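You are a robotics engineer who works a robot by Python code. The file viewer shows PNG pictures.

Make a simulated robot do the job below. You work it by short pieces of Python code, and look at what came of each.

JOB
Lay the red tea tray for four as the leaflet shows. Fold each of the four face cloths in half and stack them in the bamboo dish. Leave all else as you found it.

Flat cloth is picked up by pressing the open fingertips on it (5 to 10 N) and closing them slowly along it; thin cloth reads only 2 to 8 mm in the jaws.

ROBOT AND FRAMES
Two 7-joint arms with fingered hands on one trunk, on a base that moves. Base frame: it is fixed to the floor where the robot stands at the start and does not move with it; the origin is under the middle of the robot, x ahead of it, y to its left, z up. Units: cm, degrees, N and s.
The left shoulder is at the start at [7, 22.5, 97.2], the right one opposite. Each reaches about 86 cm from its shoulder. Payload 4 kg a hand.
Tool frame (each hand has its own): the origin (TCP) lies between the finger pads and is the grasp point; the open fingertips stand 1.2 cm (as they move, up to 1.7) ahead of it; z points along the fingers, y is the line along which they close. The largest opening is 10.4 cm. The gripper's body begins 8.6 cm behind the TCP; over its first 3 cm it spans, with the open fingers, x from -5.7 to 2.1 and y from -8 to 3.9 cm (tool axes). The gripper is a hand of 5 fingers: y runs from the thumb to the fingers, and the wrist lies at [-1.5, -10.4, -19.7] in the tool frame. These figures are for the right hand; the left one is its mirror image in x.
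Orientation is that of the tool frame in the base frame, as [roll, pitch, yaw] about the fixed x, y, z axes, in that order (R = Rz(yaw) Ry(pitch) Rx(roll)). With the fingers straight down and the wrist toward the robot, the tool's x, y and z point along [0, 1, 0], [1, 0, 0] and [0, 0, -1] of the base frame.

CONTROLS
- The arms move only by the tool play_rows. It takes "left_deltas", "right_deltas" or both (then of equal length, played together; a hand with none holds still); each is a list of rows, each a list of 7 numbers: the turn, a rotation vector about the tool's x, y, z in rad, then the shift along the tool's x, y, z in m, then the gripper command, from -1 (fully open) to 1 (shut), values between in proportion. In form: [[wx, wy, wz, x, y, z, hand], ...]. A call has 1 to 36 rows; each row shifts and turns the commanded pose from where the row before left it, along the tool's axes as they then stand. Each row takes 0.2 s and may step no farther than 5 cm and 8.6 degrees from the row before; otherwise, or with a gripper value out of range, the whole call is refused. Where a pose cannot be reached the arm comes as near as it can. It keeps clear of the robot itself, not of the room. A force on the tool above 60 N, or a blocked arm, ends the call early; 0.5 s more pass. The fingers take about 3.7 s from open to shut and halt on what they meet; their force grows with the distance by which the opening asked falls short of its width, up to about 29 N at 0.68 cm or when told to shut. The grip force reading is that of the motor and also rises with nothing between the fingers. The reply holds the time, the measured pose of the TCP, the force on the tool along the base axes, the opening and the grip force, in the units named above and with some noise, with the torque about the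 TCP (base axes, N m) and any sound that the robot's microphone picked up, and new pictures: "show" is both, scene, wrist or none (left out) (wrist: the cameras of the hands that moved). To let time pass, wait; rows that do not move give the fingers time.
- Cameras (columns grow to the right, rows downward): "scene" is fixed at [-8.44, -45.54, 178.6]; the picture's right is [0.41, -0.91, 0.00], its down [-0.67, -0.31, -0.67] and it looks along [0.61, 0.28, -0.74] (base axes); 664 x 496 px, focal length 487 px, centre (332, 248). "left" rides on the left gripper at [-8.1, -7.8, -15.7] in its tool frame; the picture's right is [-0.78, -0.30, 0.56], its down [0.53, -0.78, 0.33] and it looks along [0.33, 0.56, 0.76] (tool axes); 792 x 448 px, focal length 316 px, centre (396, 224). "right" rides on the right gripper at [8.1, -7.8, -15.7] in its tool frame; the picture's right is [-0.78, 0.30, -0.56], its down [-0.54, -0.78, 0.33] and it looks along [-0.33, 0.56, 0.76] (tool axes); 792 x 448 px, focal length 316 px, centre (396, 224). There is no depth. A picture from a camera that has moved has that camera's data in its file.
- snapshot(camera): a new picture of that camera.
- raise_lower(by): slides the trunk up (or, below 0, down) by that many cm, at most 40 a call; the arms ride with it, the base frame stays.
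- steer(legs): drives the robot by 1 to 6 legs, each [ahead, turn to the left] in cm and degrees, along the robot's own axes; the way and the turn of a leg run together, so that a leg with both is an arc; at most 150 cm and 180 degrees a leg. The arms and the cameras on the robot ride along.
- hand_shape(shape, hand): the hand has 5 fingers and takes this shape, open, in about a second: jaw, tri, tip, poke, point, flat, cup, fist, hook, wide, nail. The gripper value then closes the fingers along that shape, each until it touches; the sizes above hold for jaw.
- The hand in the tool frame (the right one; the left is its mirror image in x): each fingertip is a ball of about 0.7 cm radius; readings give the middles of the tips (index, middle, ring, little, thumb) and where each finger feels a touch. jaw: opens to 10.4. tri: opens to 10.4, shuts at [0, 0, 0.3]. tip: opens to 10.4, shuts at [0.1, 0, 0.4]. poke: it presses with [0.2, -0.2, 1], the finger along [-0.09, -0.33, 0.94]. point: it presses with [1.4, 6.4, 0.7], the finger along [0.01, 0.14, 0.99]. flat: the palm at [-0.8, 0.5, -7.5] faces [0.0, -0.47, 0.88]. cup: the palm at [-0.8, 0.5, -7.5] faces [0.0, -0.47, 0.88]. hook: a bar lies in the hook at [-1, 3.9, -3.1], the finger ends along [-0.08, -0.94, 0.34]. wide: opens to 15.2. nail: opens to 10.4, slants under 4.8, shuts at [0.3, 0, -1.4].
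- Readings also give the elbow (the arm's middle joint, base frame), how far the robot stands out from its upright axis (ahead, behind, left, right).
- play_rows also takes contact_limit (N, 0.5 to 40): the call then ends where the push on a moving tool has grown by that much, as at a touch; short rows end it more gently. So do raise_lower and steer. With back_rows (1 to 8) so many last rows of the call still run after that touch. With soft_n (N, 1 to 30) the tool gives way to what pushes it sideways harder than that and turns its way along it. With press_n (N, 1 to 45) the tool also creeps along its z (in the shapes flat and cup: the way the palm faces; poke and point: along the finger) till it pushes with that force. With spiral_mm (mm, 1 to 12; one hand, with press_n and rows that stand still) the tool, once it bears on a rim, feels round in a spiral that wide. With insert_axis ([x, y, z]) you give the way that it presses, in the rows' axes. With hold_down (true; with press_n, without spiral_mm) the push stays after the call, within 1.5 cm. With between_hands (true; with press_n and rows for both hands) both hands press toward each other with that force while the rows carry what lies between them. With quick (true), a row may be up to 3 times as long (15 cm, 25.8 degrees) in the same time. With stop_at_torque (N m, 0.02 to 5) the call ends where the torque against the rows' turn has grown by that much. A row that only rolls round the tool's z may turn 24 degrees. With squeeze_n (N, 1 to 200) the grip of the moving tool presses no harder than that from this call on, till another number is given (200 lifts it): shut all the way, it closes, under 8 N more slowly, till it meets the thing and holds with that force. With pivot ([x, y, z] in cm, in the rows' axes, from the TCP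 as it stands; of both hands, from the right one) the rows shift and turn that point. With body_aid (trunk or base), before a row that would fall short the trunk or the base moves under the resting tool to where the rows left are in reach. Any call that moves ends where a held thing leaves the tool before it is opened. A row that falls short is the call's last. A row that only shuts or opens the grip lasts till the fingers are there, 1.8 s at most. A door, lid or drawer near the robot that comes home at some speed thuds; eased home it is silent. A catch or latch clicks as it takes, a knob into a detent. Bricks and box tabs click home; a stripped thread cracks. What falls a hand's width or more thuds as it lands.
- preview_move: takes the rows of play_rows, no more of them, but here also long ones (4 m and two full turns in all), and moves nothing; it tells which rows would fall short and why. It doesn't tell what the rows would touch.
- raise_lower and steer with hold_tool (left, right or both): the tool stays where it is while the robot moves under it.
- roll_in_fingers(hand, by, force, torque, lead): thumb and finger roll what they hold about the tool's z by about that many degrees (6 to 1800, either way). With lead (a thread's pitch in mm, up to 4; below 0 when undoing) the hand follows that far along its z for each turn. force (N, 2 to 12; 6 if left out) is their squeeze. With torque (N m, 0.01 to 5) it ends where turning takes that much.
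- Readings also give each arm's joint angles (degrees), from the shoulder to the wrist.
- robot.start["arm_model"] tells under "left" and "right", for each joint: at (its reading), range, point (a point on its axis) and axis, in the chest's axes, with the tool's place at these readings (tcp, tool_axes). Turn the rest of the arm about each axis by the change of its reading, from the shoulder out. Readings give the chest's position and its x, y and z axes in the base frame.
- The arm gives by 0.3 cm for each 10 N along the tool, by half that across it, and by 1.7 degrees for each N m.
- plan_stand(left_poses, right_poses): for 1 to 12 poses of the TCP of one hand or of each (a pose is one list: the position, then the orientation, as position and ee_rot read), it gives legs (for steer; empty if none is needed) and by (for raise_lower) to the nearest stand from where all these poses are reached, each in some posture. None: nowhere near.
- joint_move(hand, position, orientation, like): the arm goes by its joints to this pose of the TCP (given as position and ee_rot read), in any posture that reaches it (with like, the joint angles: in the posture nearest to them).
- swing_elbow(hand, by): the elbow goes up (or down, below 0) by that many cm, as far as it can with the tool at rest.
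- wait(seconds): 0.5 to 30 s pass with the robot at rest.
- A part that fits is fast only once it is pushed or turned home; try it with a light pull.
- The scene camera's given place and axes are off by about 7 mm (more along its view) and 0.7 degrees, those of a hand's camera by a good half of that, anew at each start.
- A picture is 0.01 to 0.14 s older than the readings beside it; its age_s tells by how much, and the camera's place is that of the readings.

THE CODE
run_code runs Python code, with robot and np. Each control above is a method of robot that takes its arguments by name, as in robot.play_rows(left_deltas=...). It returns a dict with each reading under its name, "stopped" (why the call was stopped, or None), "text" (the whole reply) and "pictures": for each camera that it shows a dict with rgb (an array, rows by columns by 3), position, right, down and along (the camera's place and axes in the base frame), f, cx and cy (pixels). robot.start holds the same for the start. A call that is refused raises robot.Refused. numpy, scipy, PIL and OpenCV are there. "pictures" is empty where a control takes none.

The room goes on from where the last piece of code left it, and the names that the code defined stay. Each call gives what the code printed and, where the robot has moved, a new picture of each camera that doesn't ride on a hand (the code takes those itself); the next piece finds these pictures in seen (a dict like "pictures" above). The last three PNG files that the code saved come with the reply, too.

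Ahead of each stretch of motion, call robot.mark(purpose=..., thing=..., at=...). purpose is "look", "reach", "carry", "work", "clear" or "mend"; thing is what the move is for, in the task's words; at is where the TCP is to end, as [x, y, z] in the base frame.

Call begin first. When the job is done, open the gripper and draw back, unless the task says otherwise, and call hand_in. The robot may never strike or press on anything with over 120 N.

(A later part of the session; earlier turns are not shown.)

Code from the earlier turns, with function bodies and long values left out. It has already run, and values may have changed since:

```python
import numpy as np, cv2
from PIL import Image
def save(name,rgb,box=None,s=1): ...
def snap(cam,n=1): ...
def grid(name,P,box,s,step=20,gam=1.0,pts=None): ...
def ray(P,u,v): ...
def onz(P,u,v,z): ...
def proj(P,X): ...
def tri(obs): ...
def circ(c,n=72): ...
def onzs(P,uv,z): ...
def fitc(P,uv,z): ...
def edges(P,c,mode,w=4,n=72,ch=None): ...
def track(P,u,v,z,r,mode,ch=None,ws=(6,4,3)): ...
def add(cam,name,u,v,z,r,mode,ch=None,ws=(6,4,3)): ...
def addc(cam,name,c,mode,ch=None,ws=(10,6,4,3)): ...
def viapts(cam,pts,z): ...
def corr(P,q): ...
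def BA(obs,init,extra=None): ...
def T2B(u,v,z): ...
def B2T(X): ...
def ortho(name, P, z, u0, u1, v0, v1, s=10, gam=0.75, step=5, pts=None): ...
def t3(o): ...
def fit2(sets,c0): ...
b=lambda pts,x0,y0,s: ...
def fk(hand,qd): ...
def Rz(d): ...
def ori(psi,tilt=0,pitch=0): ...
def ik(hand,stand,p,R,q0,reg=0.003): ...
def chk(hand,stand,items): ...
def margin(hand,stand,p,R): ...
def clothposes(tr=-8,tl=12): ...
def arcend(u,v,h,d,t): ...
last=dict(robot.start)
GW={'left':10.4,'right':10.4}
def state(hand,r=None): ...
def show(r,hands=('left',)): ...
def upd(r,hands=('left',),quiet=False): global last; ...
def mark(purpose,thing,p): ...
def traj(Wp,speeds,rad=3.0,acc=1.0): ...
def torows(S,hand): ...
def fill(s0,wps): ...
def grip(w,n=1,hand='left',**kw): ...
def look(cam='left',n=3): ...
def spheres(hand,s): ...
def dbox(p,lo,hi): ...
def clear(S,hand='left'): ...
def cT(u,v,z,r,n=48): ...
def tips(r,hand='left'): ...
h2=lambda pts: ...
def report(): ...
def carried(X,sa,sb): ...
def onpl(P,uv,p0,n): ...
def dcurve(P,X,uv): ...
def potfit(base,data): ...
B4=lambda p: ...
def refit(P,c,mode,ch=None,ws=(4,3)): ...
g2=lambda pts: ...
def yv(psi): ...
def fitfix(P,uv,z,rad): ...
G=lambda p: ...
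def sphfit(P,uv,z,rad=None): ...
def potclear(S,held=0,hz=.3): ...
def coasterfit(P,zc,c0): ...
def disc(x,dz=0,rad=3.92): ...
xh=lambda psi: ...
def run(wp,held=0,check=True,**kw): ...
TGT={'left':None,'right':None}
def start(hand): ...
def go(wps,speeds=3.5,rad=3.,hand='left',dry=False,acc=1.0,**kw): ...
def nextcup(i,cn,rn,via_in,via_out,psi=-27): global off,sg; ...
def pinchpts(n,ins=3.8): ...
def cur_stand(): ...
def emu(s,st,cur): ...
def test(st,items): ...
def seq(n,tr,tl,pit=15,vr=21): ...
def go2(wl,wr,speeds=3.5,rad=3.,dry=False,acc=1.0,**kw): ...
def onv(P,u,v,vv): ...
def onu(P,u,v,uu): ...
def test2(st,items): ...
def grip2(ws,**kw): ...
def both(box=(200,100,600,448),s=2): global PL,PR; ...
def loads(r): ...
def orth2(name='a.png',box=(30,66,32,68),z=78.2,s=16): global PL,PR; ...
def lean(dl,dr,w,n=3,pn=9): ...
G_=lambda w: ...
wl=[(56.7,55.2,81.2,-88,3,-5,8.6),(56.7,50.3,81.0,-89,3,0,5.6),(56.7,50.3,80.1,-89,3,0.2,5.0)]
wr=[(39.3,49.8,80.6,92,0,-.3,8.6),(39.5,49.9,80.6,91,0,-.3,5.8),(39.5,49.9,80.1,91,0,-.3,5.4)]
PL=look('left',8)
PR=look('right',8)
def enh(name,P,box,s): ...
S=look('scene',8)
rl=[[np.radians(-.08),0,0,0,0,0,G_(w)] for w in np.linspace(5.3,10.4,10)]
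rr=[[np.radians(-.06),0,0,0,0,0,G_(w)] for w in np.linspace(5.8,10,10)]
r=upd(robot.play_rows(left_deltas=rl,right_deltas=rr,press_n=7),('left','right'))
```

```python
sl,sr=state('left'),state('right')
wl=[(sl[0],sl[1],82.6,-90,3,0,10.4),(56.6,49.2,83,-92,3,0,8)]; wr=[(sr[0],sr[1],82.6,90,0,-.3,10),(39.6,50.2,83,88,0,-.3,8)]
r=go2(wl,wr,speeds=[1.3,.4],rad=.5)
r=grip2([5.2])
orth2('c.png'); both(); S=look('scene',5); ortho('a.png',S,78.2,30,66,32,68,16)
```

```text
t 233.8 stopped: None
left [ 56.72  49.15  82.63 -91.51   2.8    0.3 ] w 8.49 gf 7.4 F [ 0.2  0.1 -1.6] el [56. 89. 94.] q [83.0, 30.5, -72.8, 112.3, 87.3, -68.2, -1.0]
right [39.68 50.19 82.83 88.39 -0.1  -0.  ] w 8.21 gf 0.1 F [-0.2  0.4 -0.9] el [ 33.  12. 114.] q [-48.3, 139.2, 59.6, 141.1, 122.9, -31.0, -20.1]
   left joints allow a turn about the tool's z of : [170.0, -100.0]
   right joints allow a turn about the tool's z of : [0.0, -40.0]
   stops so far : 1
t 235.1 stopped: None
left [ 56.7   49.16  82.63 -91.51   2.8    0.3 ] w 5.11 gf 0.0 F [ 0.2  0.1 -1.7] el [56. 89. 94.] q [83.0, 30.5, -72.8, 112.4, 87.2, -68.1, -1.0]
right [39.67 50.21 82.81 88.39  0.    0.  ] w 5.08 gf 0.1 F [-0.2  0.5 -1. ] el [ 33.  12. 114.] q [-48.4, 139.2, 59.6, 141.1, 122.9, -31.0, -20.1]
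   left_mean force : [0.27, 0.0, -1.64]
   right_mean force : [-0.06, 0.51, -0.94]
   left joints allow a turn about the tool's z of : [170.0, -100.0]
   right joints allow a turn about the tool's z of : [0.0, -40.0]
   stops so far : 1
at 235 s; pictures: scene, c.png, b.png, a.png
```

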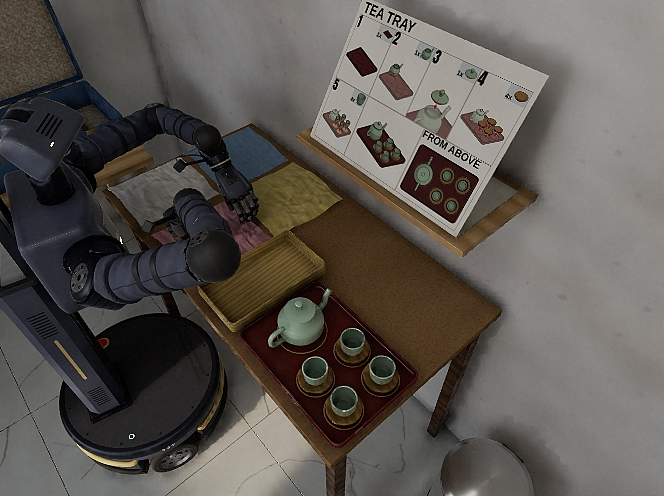

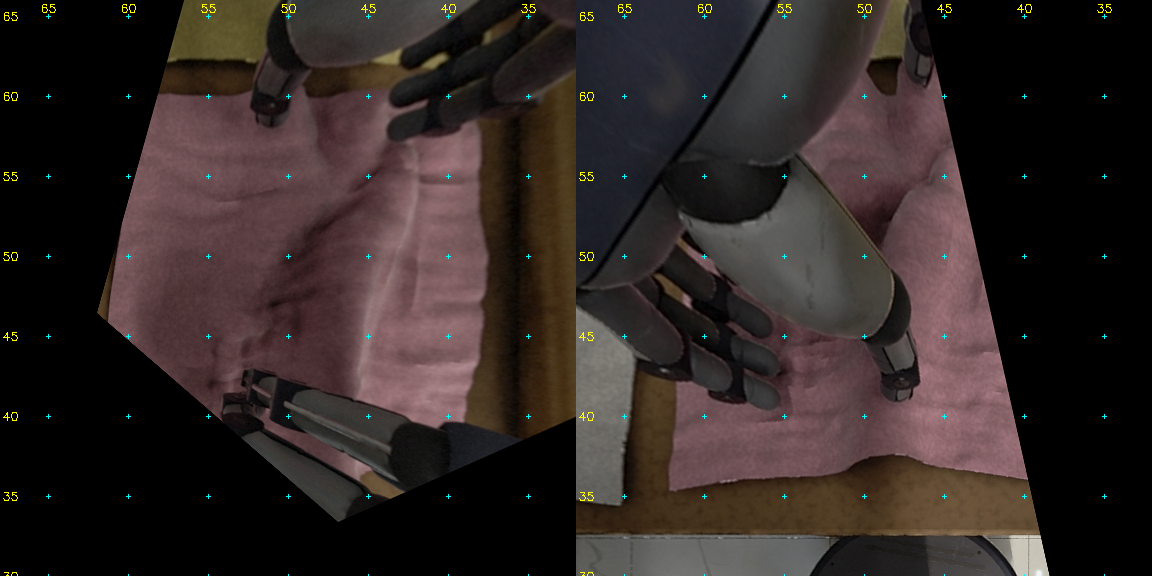

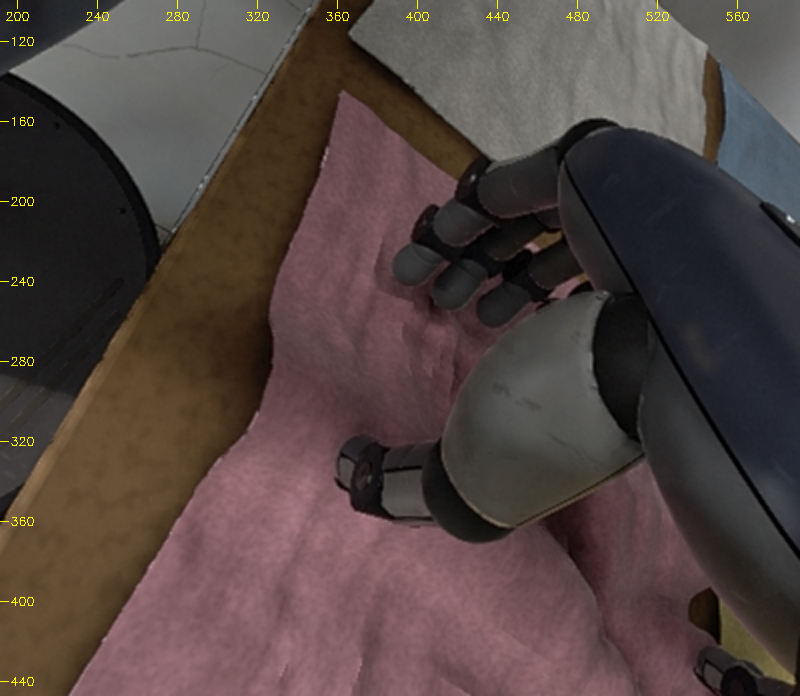

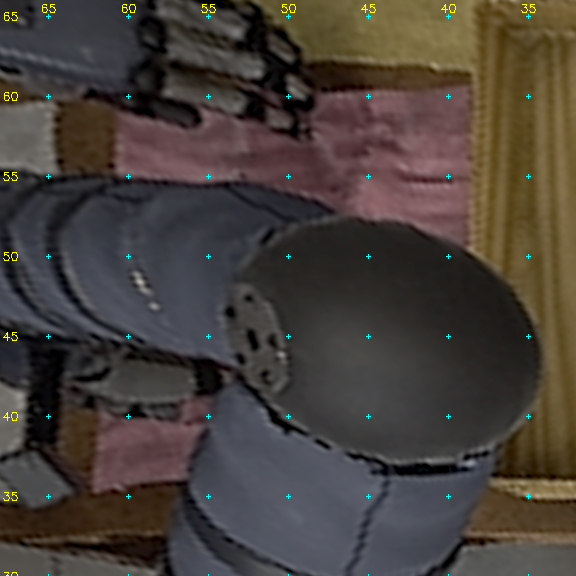

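```python
a=np.array([39.7,50.2]); f=np.array([56.7,48.6]); an=-4
mark('work','pink face cloth',(*f,79.3))
wl=[(*f,81.5,an-90,3,0.1,5.2),(*f,79.45,an-90,3,0.1,5.2)]; wr=[(*a,81.5,an+90,0,-.5,5.2),(*a,79.45,an+90,0,-.5,5.2)]
r=go2(wl,wr,speeds=[1.,.9],rad=.4)
T0={h:np.array(r[h+'_wrist_torque']) for h in ('left','right')}; F0={h:np.array(r[h+'_force']) for h in ('left','right')}
r=grip2([5.2]*3+[0,0],press_n=8); loads(r)
orth2('c.png'); both()
```

```text
t 236.5 stopped: None
left [ 56.73  48.58  79.26 -93.71   2.8    0.2 ] w 5.17 gf 0.0 F [ 1.5  0.8 -0.9] el [56. 89. 92.] q [79.3, 30.0, -74.7, 111.5, 84.7, -65.6, -4.5]
right [39.76 50.23 79.28 86.19 -0.2  -0.4 ] w 5.15 gf 0.2 F [-0.3 -0.3  1. ] el [ 34.  14. 115.] q [-48.4, 143.2, 50.9, 142.8, 112.2, -21.5, -13.4]
   left joints allow a turn about the tool's z of : [170.0, -100.0]
   right joints allow a turn about the tool's z of : [0.0, -40.0]
   stops so far : 1
t 240.6 stopped: stopped in row 4 (left hand): the held thing left the tool; the commanded pose is now the measured one
left [ 56.68  48.38  79.28 -93.81   2.8   -0.5 ] w 0.28 gf 0.0 F [-0.1 -0.9  2.3] el [56. 89. 92.] q [78.8, 30.0, -74.4, 111.5, 84.7, -65.2, -4.8]
right [40.03 50.38 79.18 86.29 -0.6  -0.9 ] w 0.37 gf 28.9 F [-0.8  1.3  1.4] el [ 34.  14. 115.] q [-48.7, 143.4, 50.7, 142.4, 111.6, -20.8, -13.3]
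   left_mean force : [1.14, -0.12, 7.66]
   right_mean force : [0.14, 0.65, 6.8]
   left joints allow a turn about the tool's z of : [170.0, -100.0]
   right joints allow a turn about the tool's z of : [0.0, -40.0]
   stops so far : 1
   stopped in row 4 (left hand) : the held thing left the tool; the commanded pose is now the measured one
left dF tool [-1.3  1.9 -3.3] dT tool [0.04 0.13 0.19] tips [[1.62, 0.39], [1.02, 0.39], [-0.21, 0.26]]
right dF tool [ 0.6  1.6 -0.4] dT tool [-0.03 -0.18  0.18] tips [[1.19, 0.27], [-0.26, 0.3], [-0.14, -0.28]]
at 243 s; pictures: scene, c.png, a.png, b.png
```

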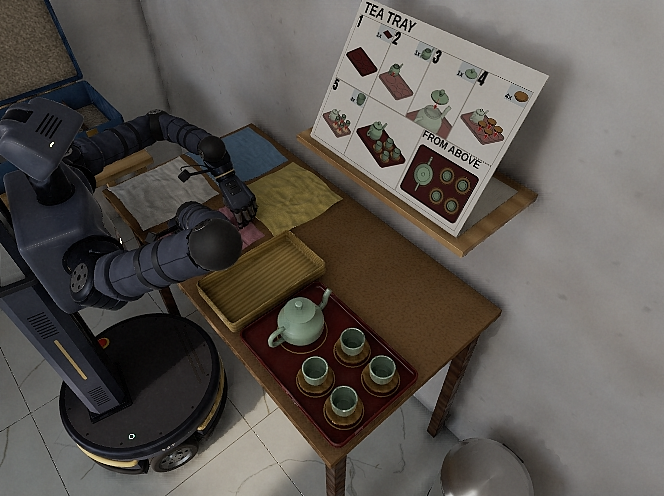

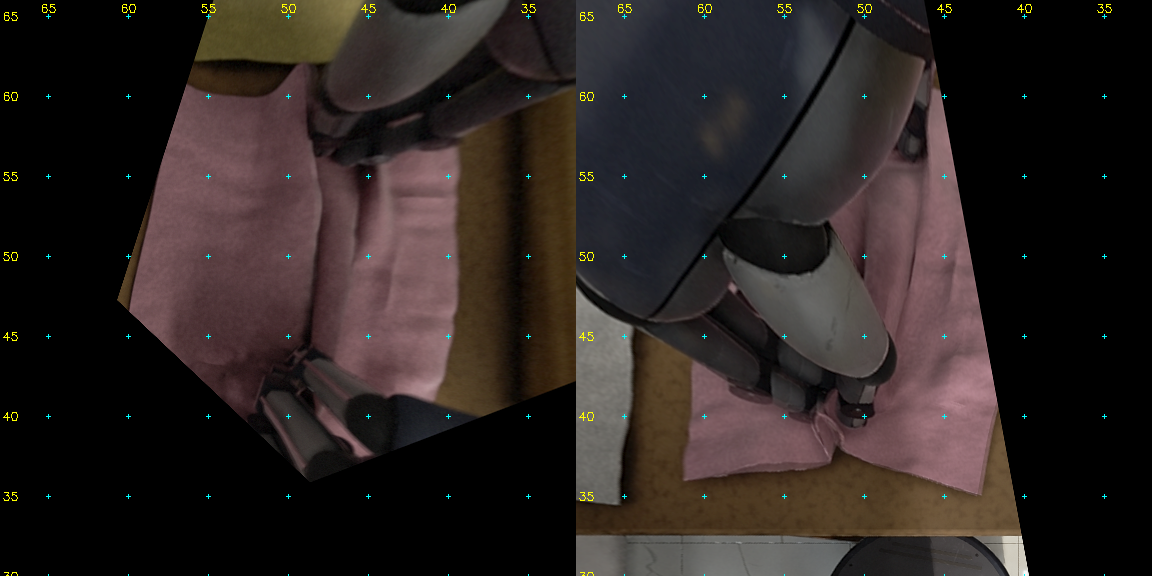

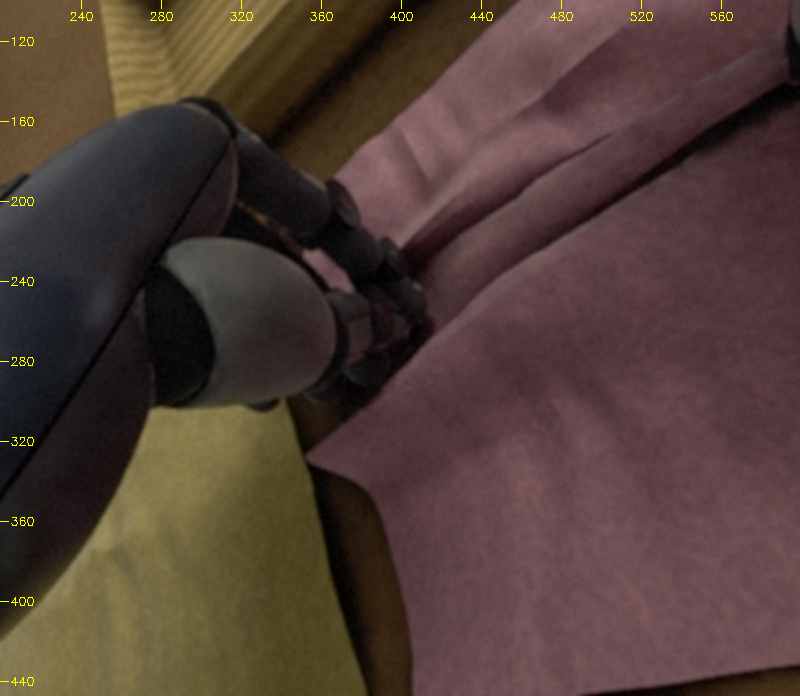

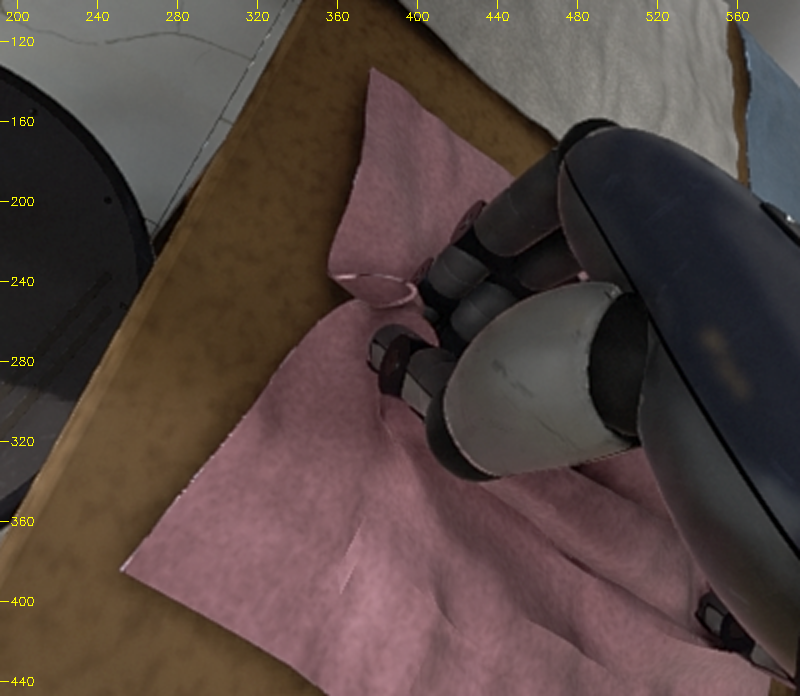

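```python
GW['left']=GW['right']=0; sl=state('left')
mark('mend','pink face cloth',(56.7,48.6,79.3))
r=go([(sl[0],sl[1],82.5,sl[3],3,0,1.5),(56.7,48.6,83.3,-94,3,0,5.6)],speeds=[.9,.12],rad=.3)
orth2('c.png'); enh('a.png',PL,(300,0,792,448),2.4); S=look('scene',5); ortho('b.png',S,78.2,30,66,32,68,16)
```

```text
t 245.2 stopped: None
left [ 56.78  48.6   83.11 -93.81   3.1    0.2 ] w 5.43 gf 0.1 F [ 0.3 -1.4 -1.4] el [56. 89. 94.] q [82.7, 29.2, -71.7, 110.8, 88.4, -69.1, -3.9]
   left joints allow a turn about the tool's z of : [170.0, -180.0]
   stops so far : 1
at 245 s; pictures: scene, c.png, a.png, b.png
```

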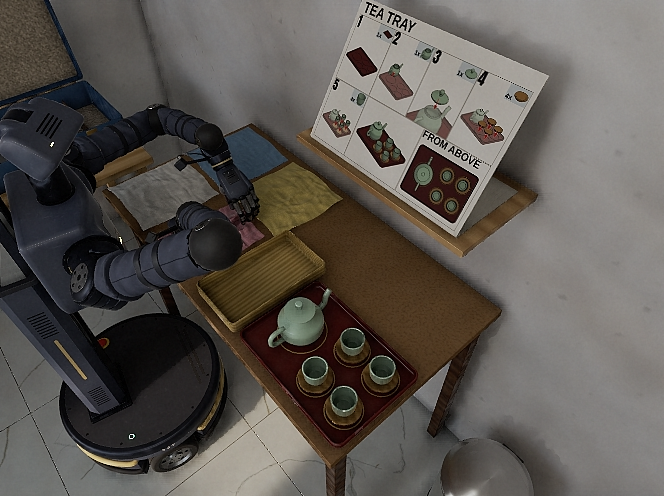

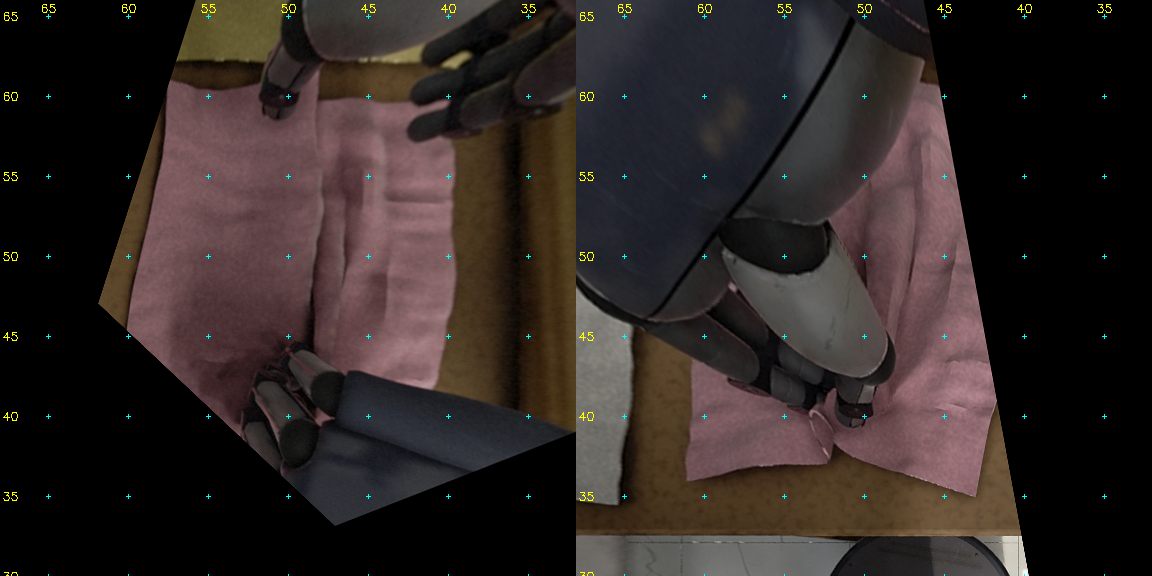

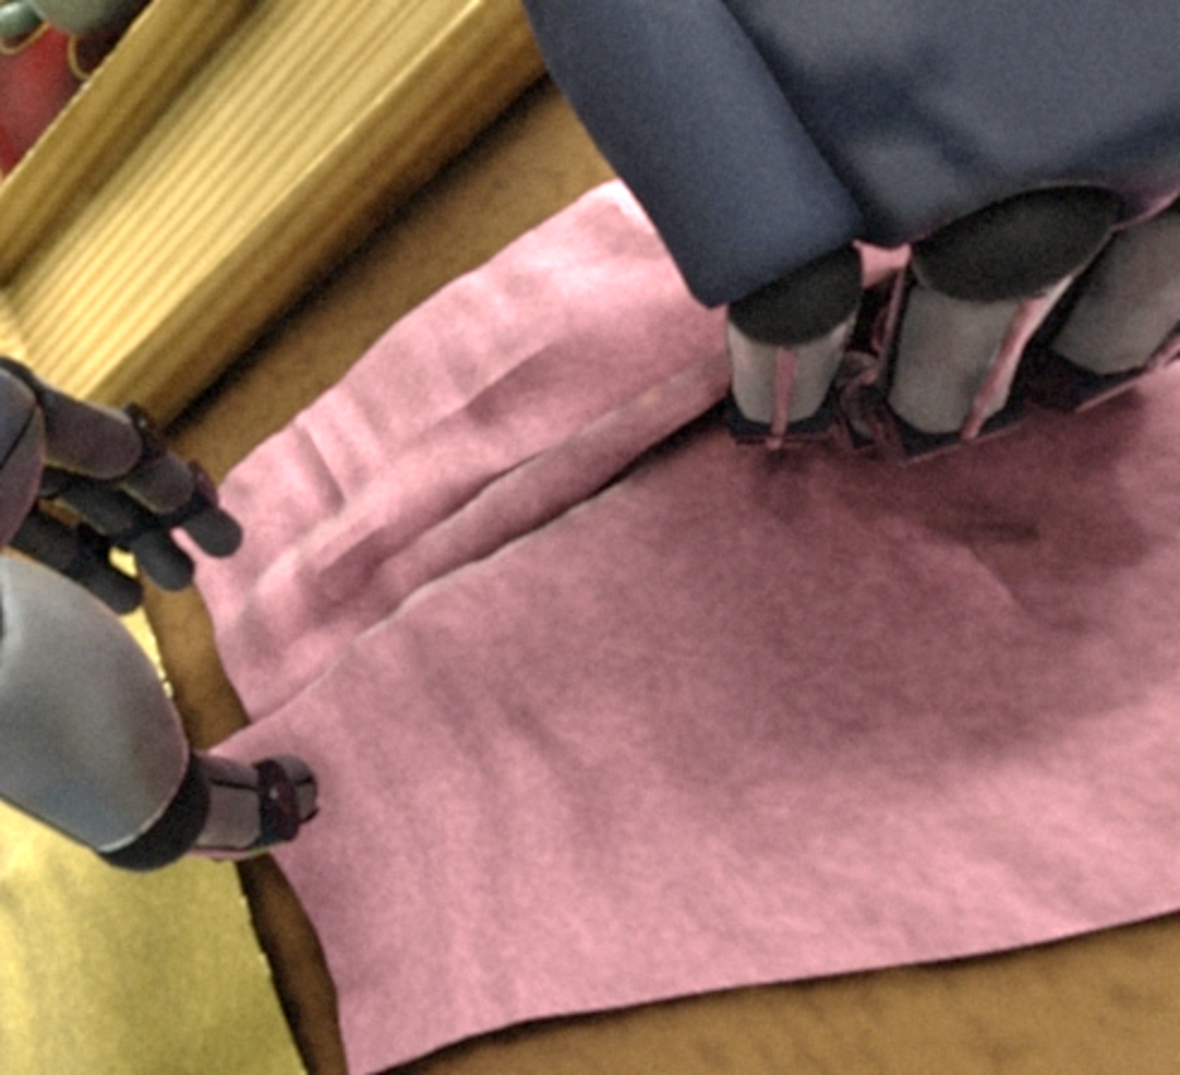

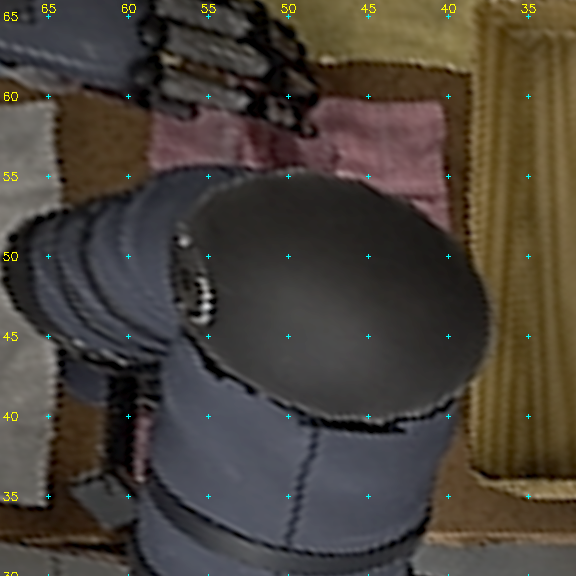

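```python
r=go([(56.6,48.8,81.5,-93,2,-.1,5.5),(56.6,48.8,79.45,-93,2,-.1,5.5)],speeds=[1,.8],rad=.4)
T0['left']=np.array(r['left_wrist_torque']); F0['left']=np.array(r['left_force'])
r=upd(robot.play_rows(left_deltas=[[0,0,0,0,0,0,G_(w)] for w in (5.5,5.5,5.5,0,0)],press_n=7),('left','right')); GW['left']=0; TGT['left']=None; loads(r)
orth2('c.png'); enh('a.png',PL,(300,100,650,448),2.8)
```

```text
t 246.4 stopped: None
left [ 56.62  48.87  79.32 -93.31   2.2    0.2 ] w 5.5 gf 0.0 F [-0.6 -0.5 -0.8] el [56. 89. 92.] q [78.6, 30.2, -73.8, 111.7, 84.9, -66.4, -4.2]
   left joints allow a turn about the tool's z of : [170.0, -110.0]
   stops so far : 1
t 251.0 stopped: None
left [ 56.63  48.79  79.17 -92.81   2.1   -0.4 ] w 1.86 gf 29.3 F [-0.5 -0.   6.6] el [56. 90. 92.] q [78.0, 30.4, -73.7, 111.8, 84.4, -65.8, -3.9]
right [39.87 50.42 79.19 86.29 -0.5  -0.8 ] w 0.16 gf 28.7 F [-1.6 -0.2  3.1] el [ 34.  14. 115.] q [-48.7, 143.5, 50.7, 142.5, 111.5, -20.8, -13.2]
   left_mean force : [-0.61, 0.36, 6.37]
   right_mean force : [-1.17, 0.51, 3.0]
   left joints allow a turn about the tool's z of : [170.0, -100.0]
   stops so far : 1
left dF tool [ 0.3 -0.4 -7.4] dT tool [-0.18 -0.14  0.16] tips [[2.24, 0.35], [2.04, 0.32], [1.0, -0.47]]
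right dF tool [ 1.3  0.1 -2.1] dT tool [-0.13  0.1   0.09] tips [[1.15, 0.41], [-0.39, 0.25], [0.04, -0.22]]
at 251 s; pictures: scene, c.png, a.png
```

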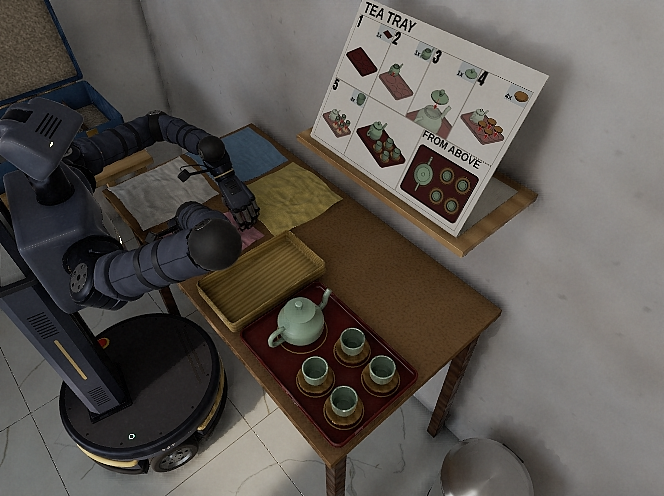

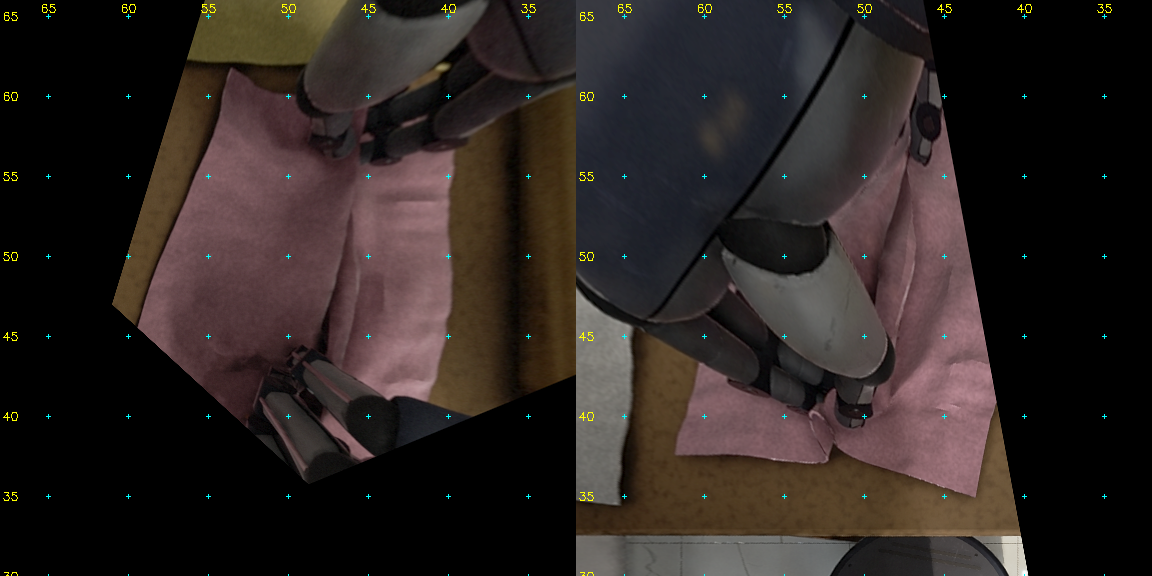

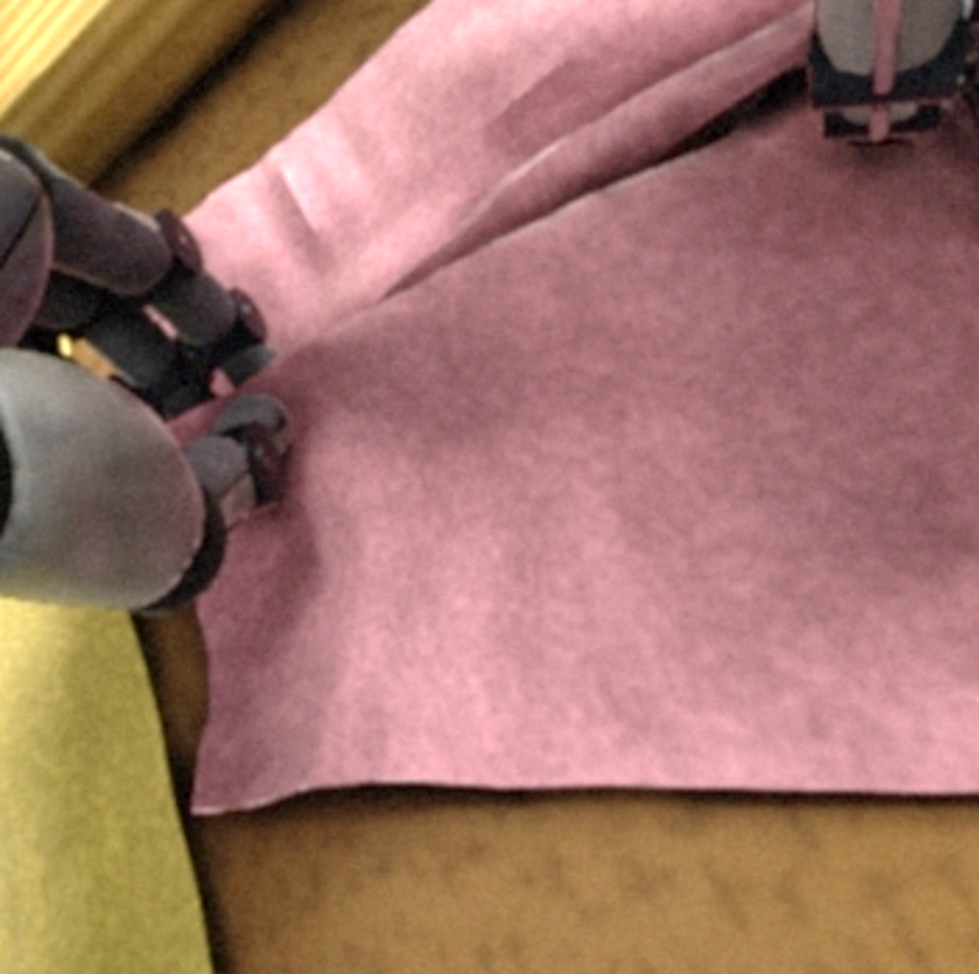

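```python
sl,sr=state('left'),state('right')
mark('carry','pink face cloth',(sl[0],sl[1],84.5))
r=go2([(sl[0],sl[1],84.5)],[(sr[0],sr[1],84.5)],speeds=.8); print(r['left_fingertips'],r['right_fingertips'])
PL=look('left'); PR=look('right'); S=look('scene',5)
enh('a.png',PL,(250,0,792,448),2.2); enh('b.png',PR,(200,100,650,448),2.4); enh('c.png',S,(140,170,300,310),6)
```

```text
t 253.0 stopped: None
left [ 56.7   48.86  83.99 -92.81   1.9    0.2 ] w 1.77 gf 28.7 F [-0.1  0.7 -2.1] el [56. 89. 94.] q [82.8, 29.2, -70.1, 110.6, 89.5, -70.6, -2.8]
right [40.01 50.33 84.51 86.29 -0.6  -0.8 ] w 0.14 gf 29.1 F [ 0.   0.1 -0.8] el [ 32.  12. 114.] q [-46.3, 137.9, 61.2, 140.9, 124.6, -31.9, -18.3]
   left joints allow a turn about the tool's z of : [170.0, -100.0]
   right joints allow a turn about the tool's z of : [10.0, -50.0]
   stops so far : 1
[[-0.57, 2.49, 0.32], [1.08, 1.89, 0.44], [2.75, 1.8, 0.02], [4.33, 1.97, -1.3], [-0.29, 1.0, -0.47]] [[0.09, 1.15, 0.41], [-0.99, -0.51, 0.19], [-2.77, 0.04, -0.06], [-4.31, 0.22, -1.2], [0.5, 0.04, -0.22]]
at 253 s; pictures: scene, a.png, b.png, c.png
```

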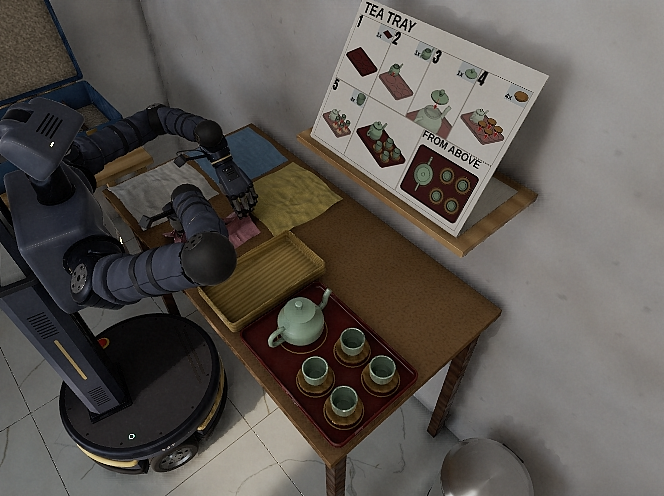

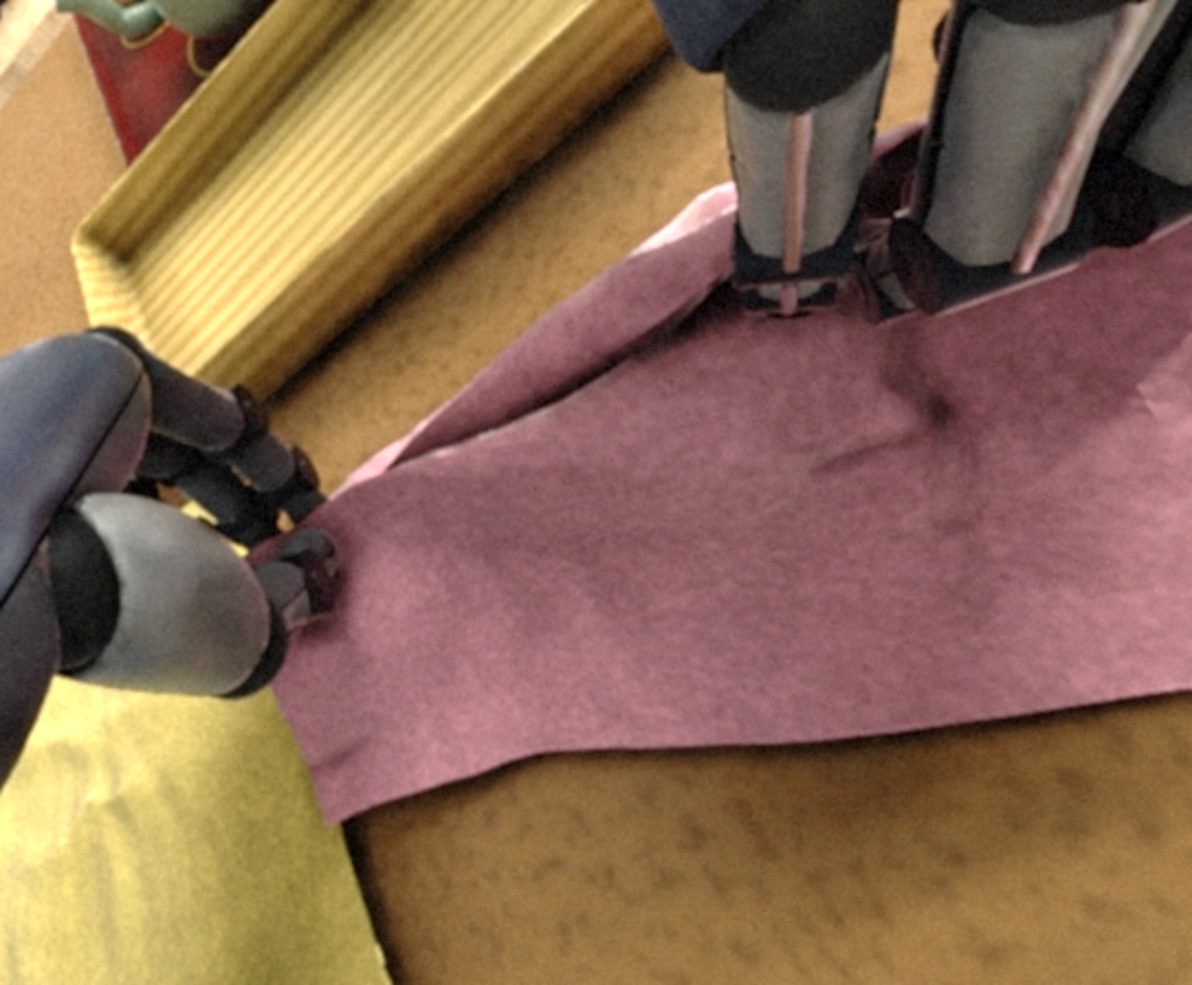

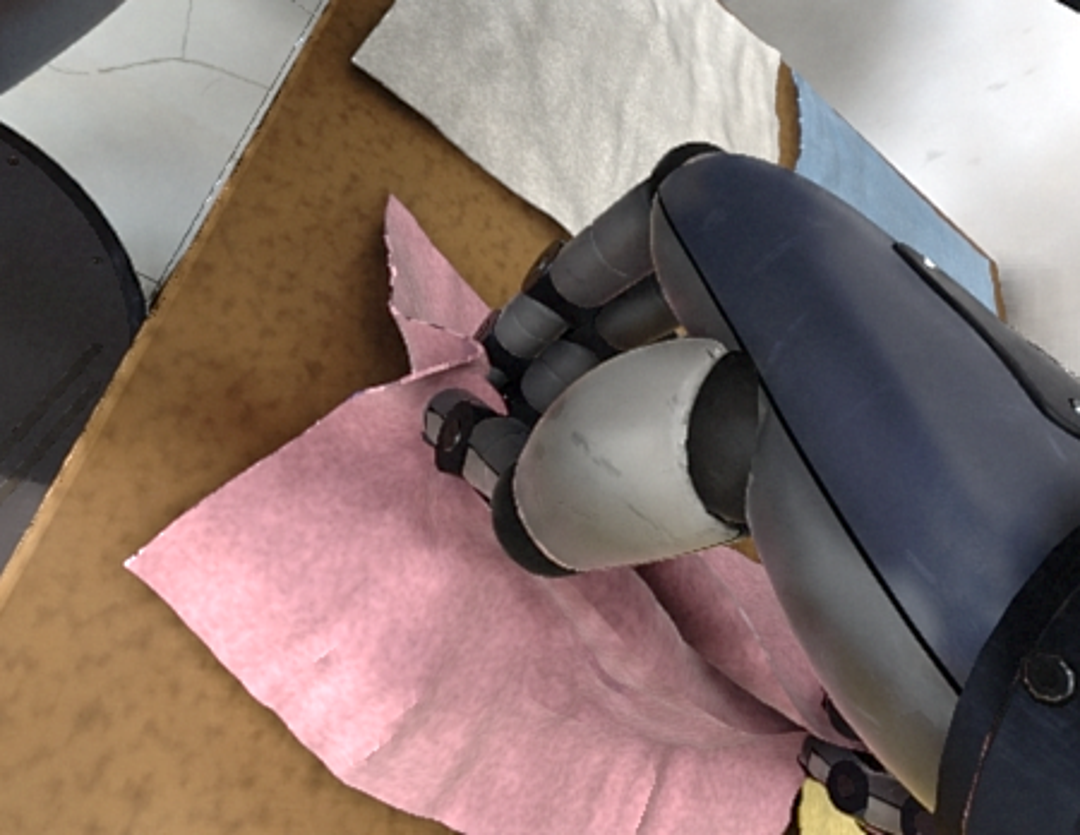

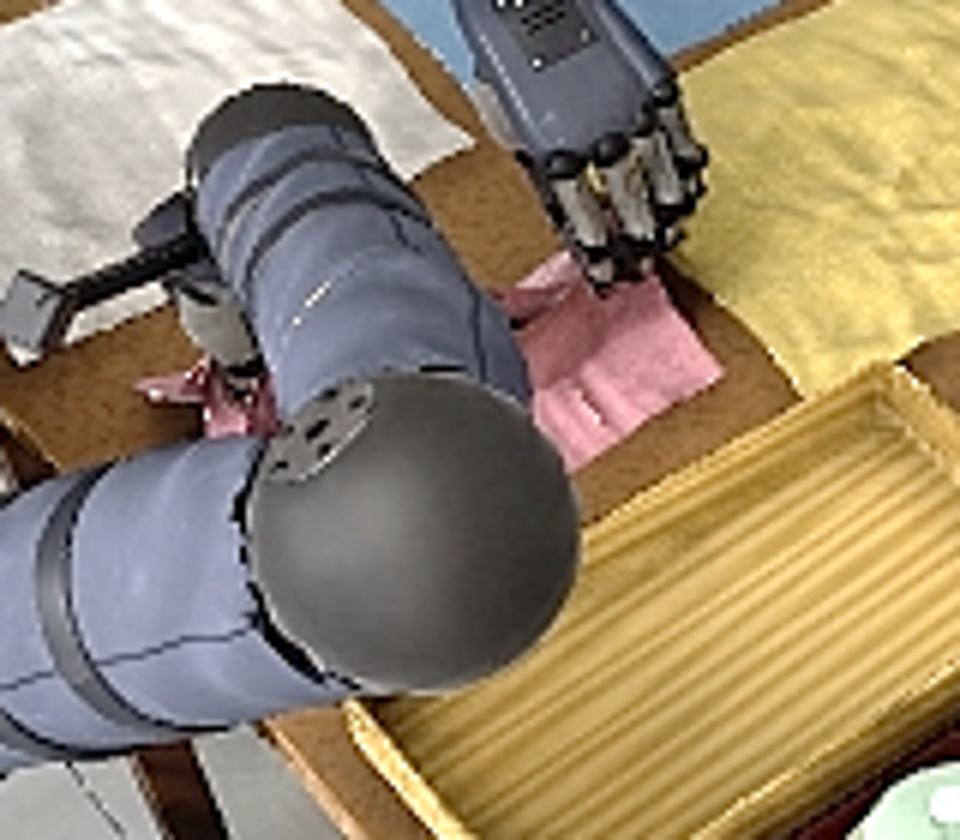

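```python
sl,sr=state('left'),state('right')
mark('carry','pink face cloth',(58.1,23.2,91.5))
wl=[(56.9,48.8,92,-92,3,-2),(58.1,23.2,92,-90,4,-10)]; wr=[(40.0,48.5,93.5,88,0,2),(41.3,21.0,93.5,90,0,10)]
kw=dict(speeds=[1.6,2.2],rad=3,acc=.5)
S_,ok=go2(wl,wr,dry=True,**kw); assert ok
r=go2(wl,wr,**kw)
def views():
    global PL,PR,S
    PL=look('left'); PR=look('right'); S=look('scene',5)
    enh('a.png',PL,(250,0,792,448),2.0); enh('b.png',PR,(150,100,650,448),2.2); enh('c.png',S,(180,190,350,350),6)
views()
```

```text
21 every row is in reach
shelf clearance 6.0 at row 21 wall 26.8
shelf clearance 19.6 at row 21 wall 43.2
t 257.9 stopped: None
left [ 58.    23.13  92.   -90.31   3.9  -10.2 ] w 1.75 gf 29.0 F [ 0.5 -0.6 -2. ] el [ 54.  67. 104.] q [101.8, -8.8, -83.2, 65.8, 98.8, -51.8, -5.6]
right [41.31 20.99 93.47 90.29  0.3   9.9 ] w 0.14 gf 29.2 F [-0.6  0.4 -1.4] el [ 16.   3. 103.] q [-39.8, 100.7, 67.3, 114.2, 134.1, -97.5, -57.9]
   left joints allow a turn about the tool's z of : [30.0, -60.0]
   right joints allow a turn about the tool's z of : [100.0, -120.0]
   stops so far : 1
at 258 s; pictures: scene, a.png, b.png, c.png
```

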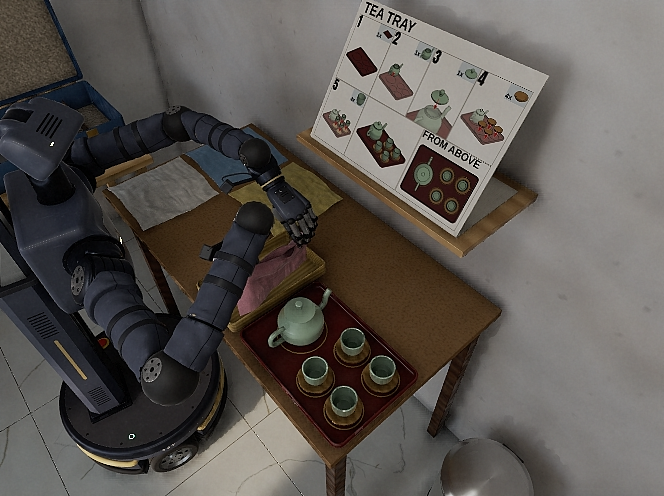

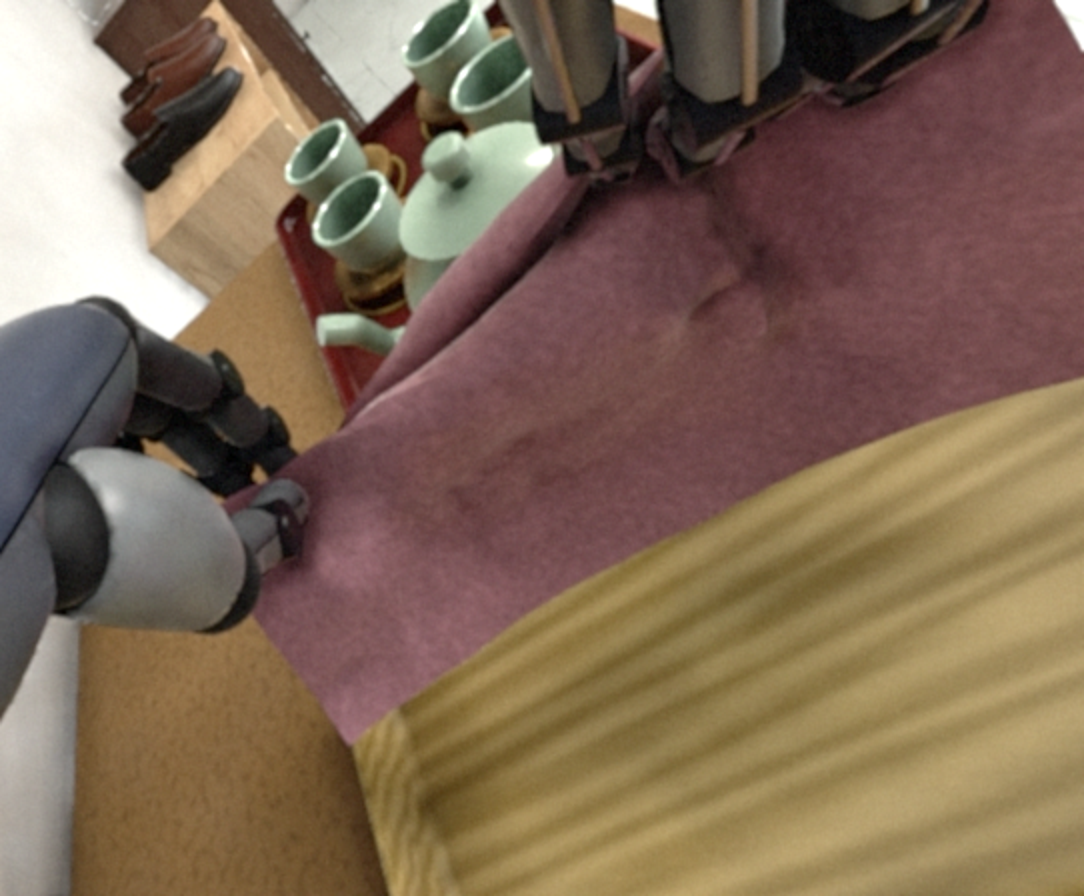

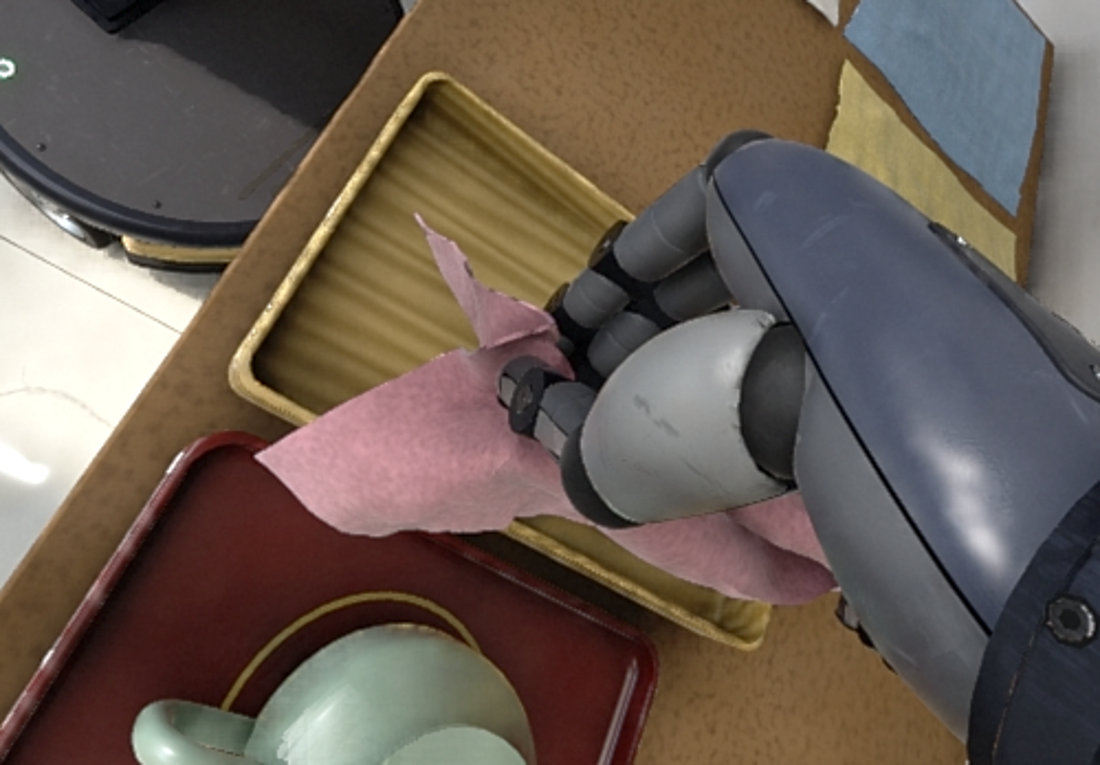

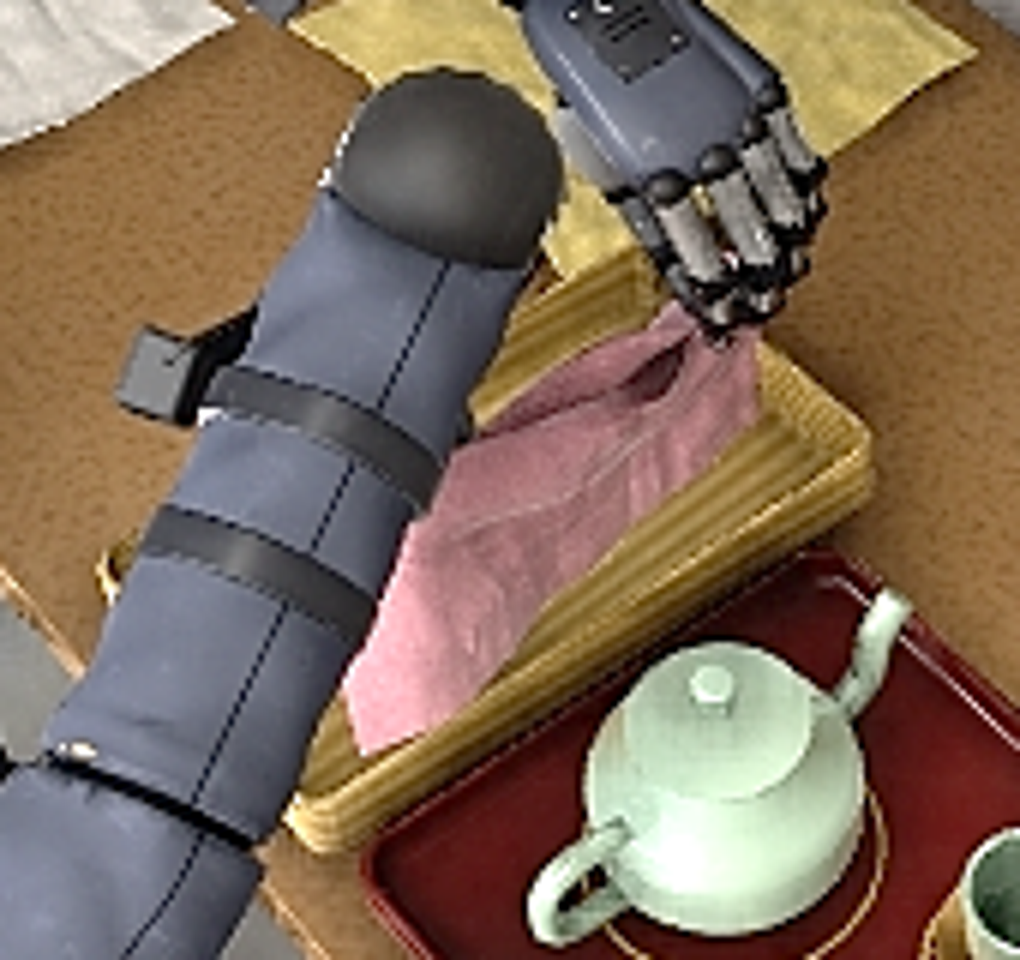

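```python
def pin(hand):
    s=state(hand); t=np.array(last[hand+'_fingertips']); return s[:3]+ori(*s[3:6])@((t[0]+t[4])/2)
print('pinches',pin('left').round(1),pin('right').round(1))
def onsph(P,uv,c,L):
    d=ray(P,*uv); o=T2B(*c)-P['position']; t=o@d; h=L*L-(o@o-t*t)
    if h<0: return 'miss by %.1f'%(np.sqrt(o@o-t*t)-L)
    return [B2T(P['position']+d*(t+sg_*np.sqrt(h))).round(1) for sg_ in (-1,1)]
NR=tri([(PR,*b((257,457),150,100,2.2)),(S,*b((364,755),180,190,6))]); print('near right',B2T(NR[0]).round(1),NR[1],np.linalg.norm(B2T(NR[0])-pin('right')))
print('near left',onsph(PR,b((416,214),150,100,2.2),pin('right'),10.6))
print('far left',onsph(PL,b((352,743),250,0,2),pin('left'),8.4))
print('far right',onsph(S,b((760,420),180,190,6),pin('left'),8.4))
print('near-left in PL',[proj(PL,T2B(*x)).round() for x in onsph(PR,b((416,214),150,100,2.2),pin('right'),10.6)])
for uv in [(1080,380),(880,440),(700,522),(520,620)]:
    d=ray(PL,*b(uv,250,0,2)); print('left edge ray',[B2T(onz(PL,*b(uv,250,0,2),z)).round(1) for z in (84,85,86)])
enh('a.png',PL,(400,0,792,448),2.4)
```

```text
pinches [57.5 21.4 92.4] [41.  21.6 93.3]
near right [36.7 16.5 86.6] [array([0., 0.]), array([-0.,  0.])] 9.446872900889666
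near left [array([ 34.8,  19.7, 101.7]), array([37.3, 27.1, 85. ])]
far left [array([56.6, 29.7, 93.7]), array([60.8, 27.2, 87.2])]
far right [array([54.4, 14. , 94.7]), array([59.8, 21.3, 84.3])]
near-left in PL [array([ 876., -588.]), array([897., 148.])]
left edge ray [array([40.1, 26.3, 84. ]), array([40.6, 26.6, 85. ]), array([41., 27., 86.])]
left edge ray [array([43.8, 25.3, 84. ]), array([44.1, 25.7, 85. ]), array([44.3, 26.1, 86. ])]
left edge ray [array([48.6, 24.9, 84. ]), array([48.7, 25.3, 85. ]), array([48.7, 25.8, 86. ])]
left edge ray [array([55. , 24.9, 84. ]), array([54.7, 25.3, 85. ]), array([54.4, 25.8, 86. ])]
at 258 s; pictures: a.png
```

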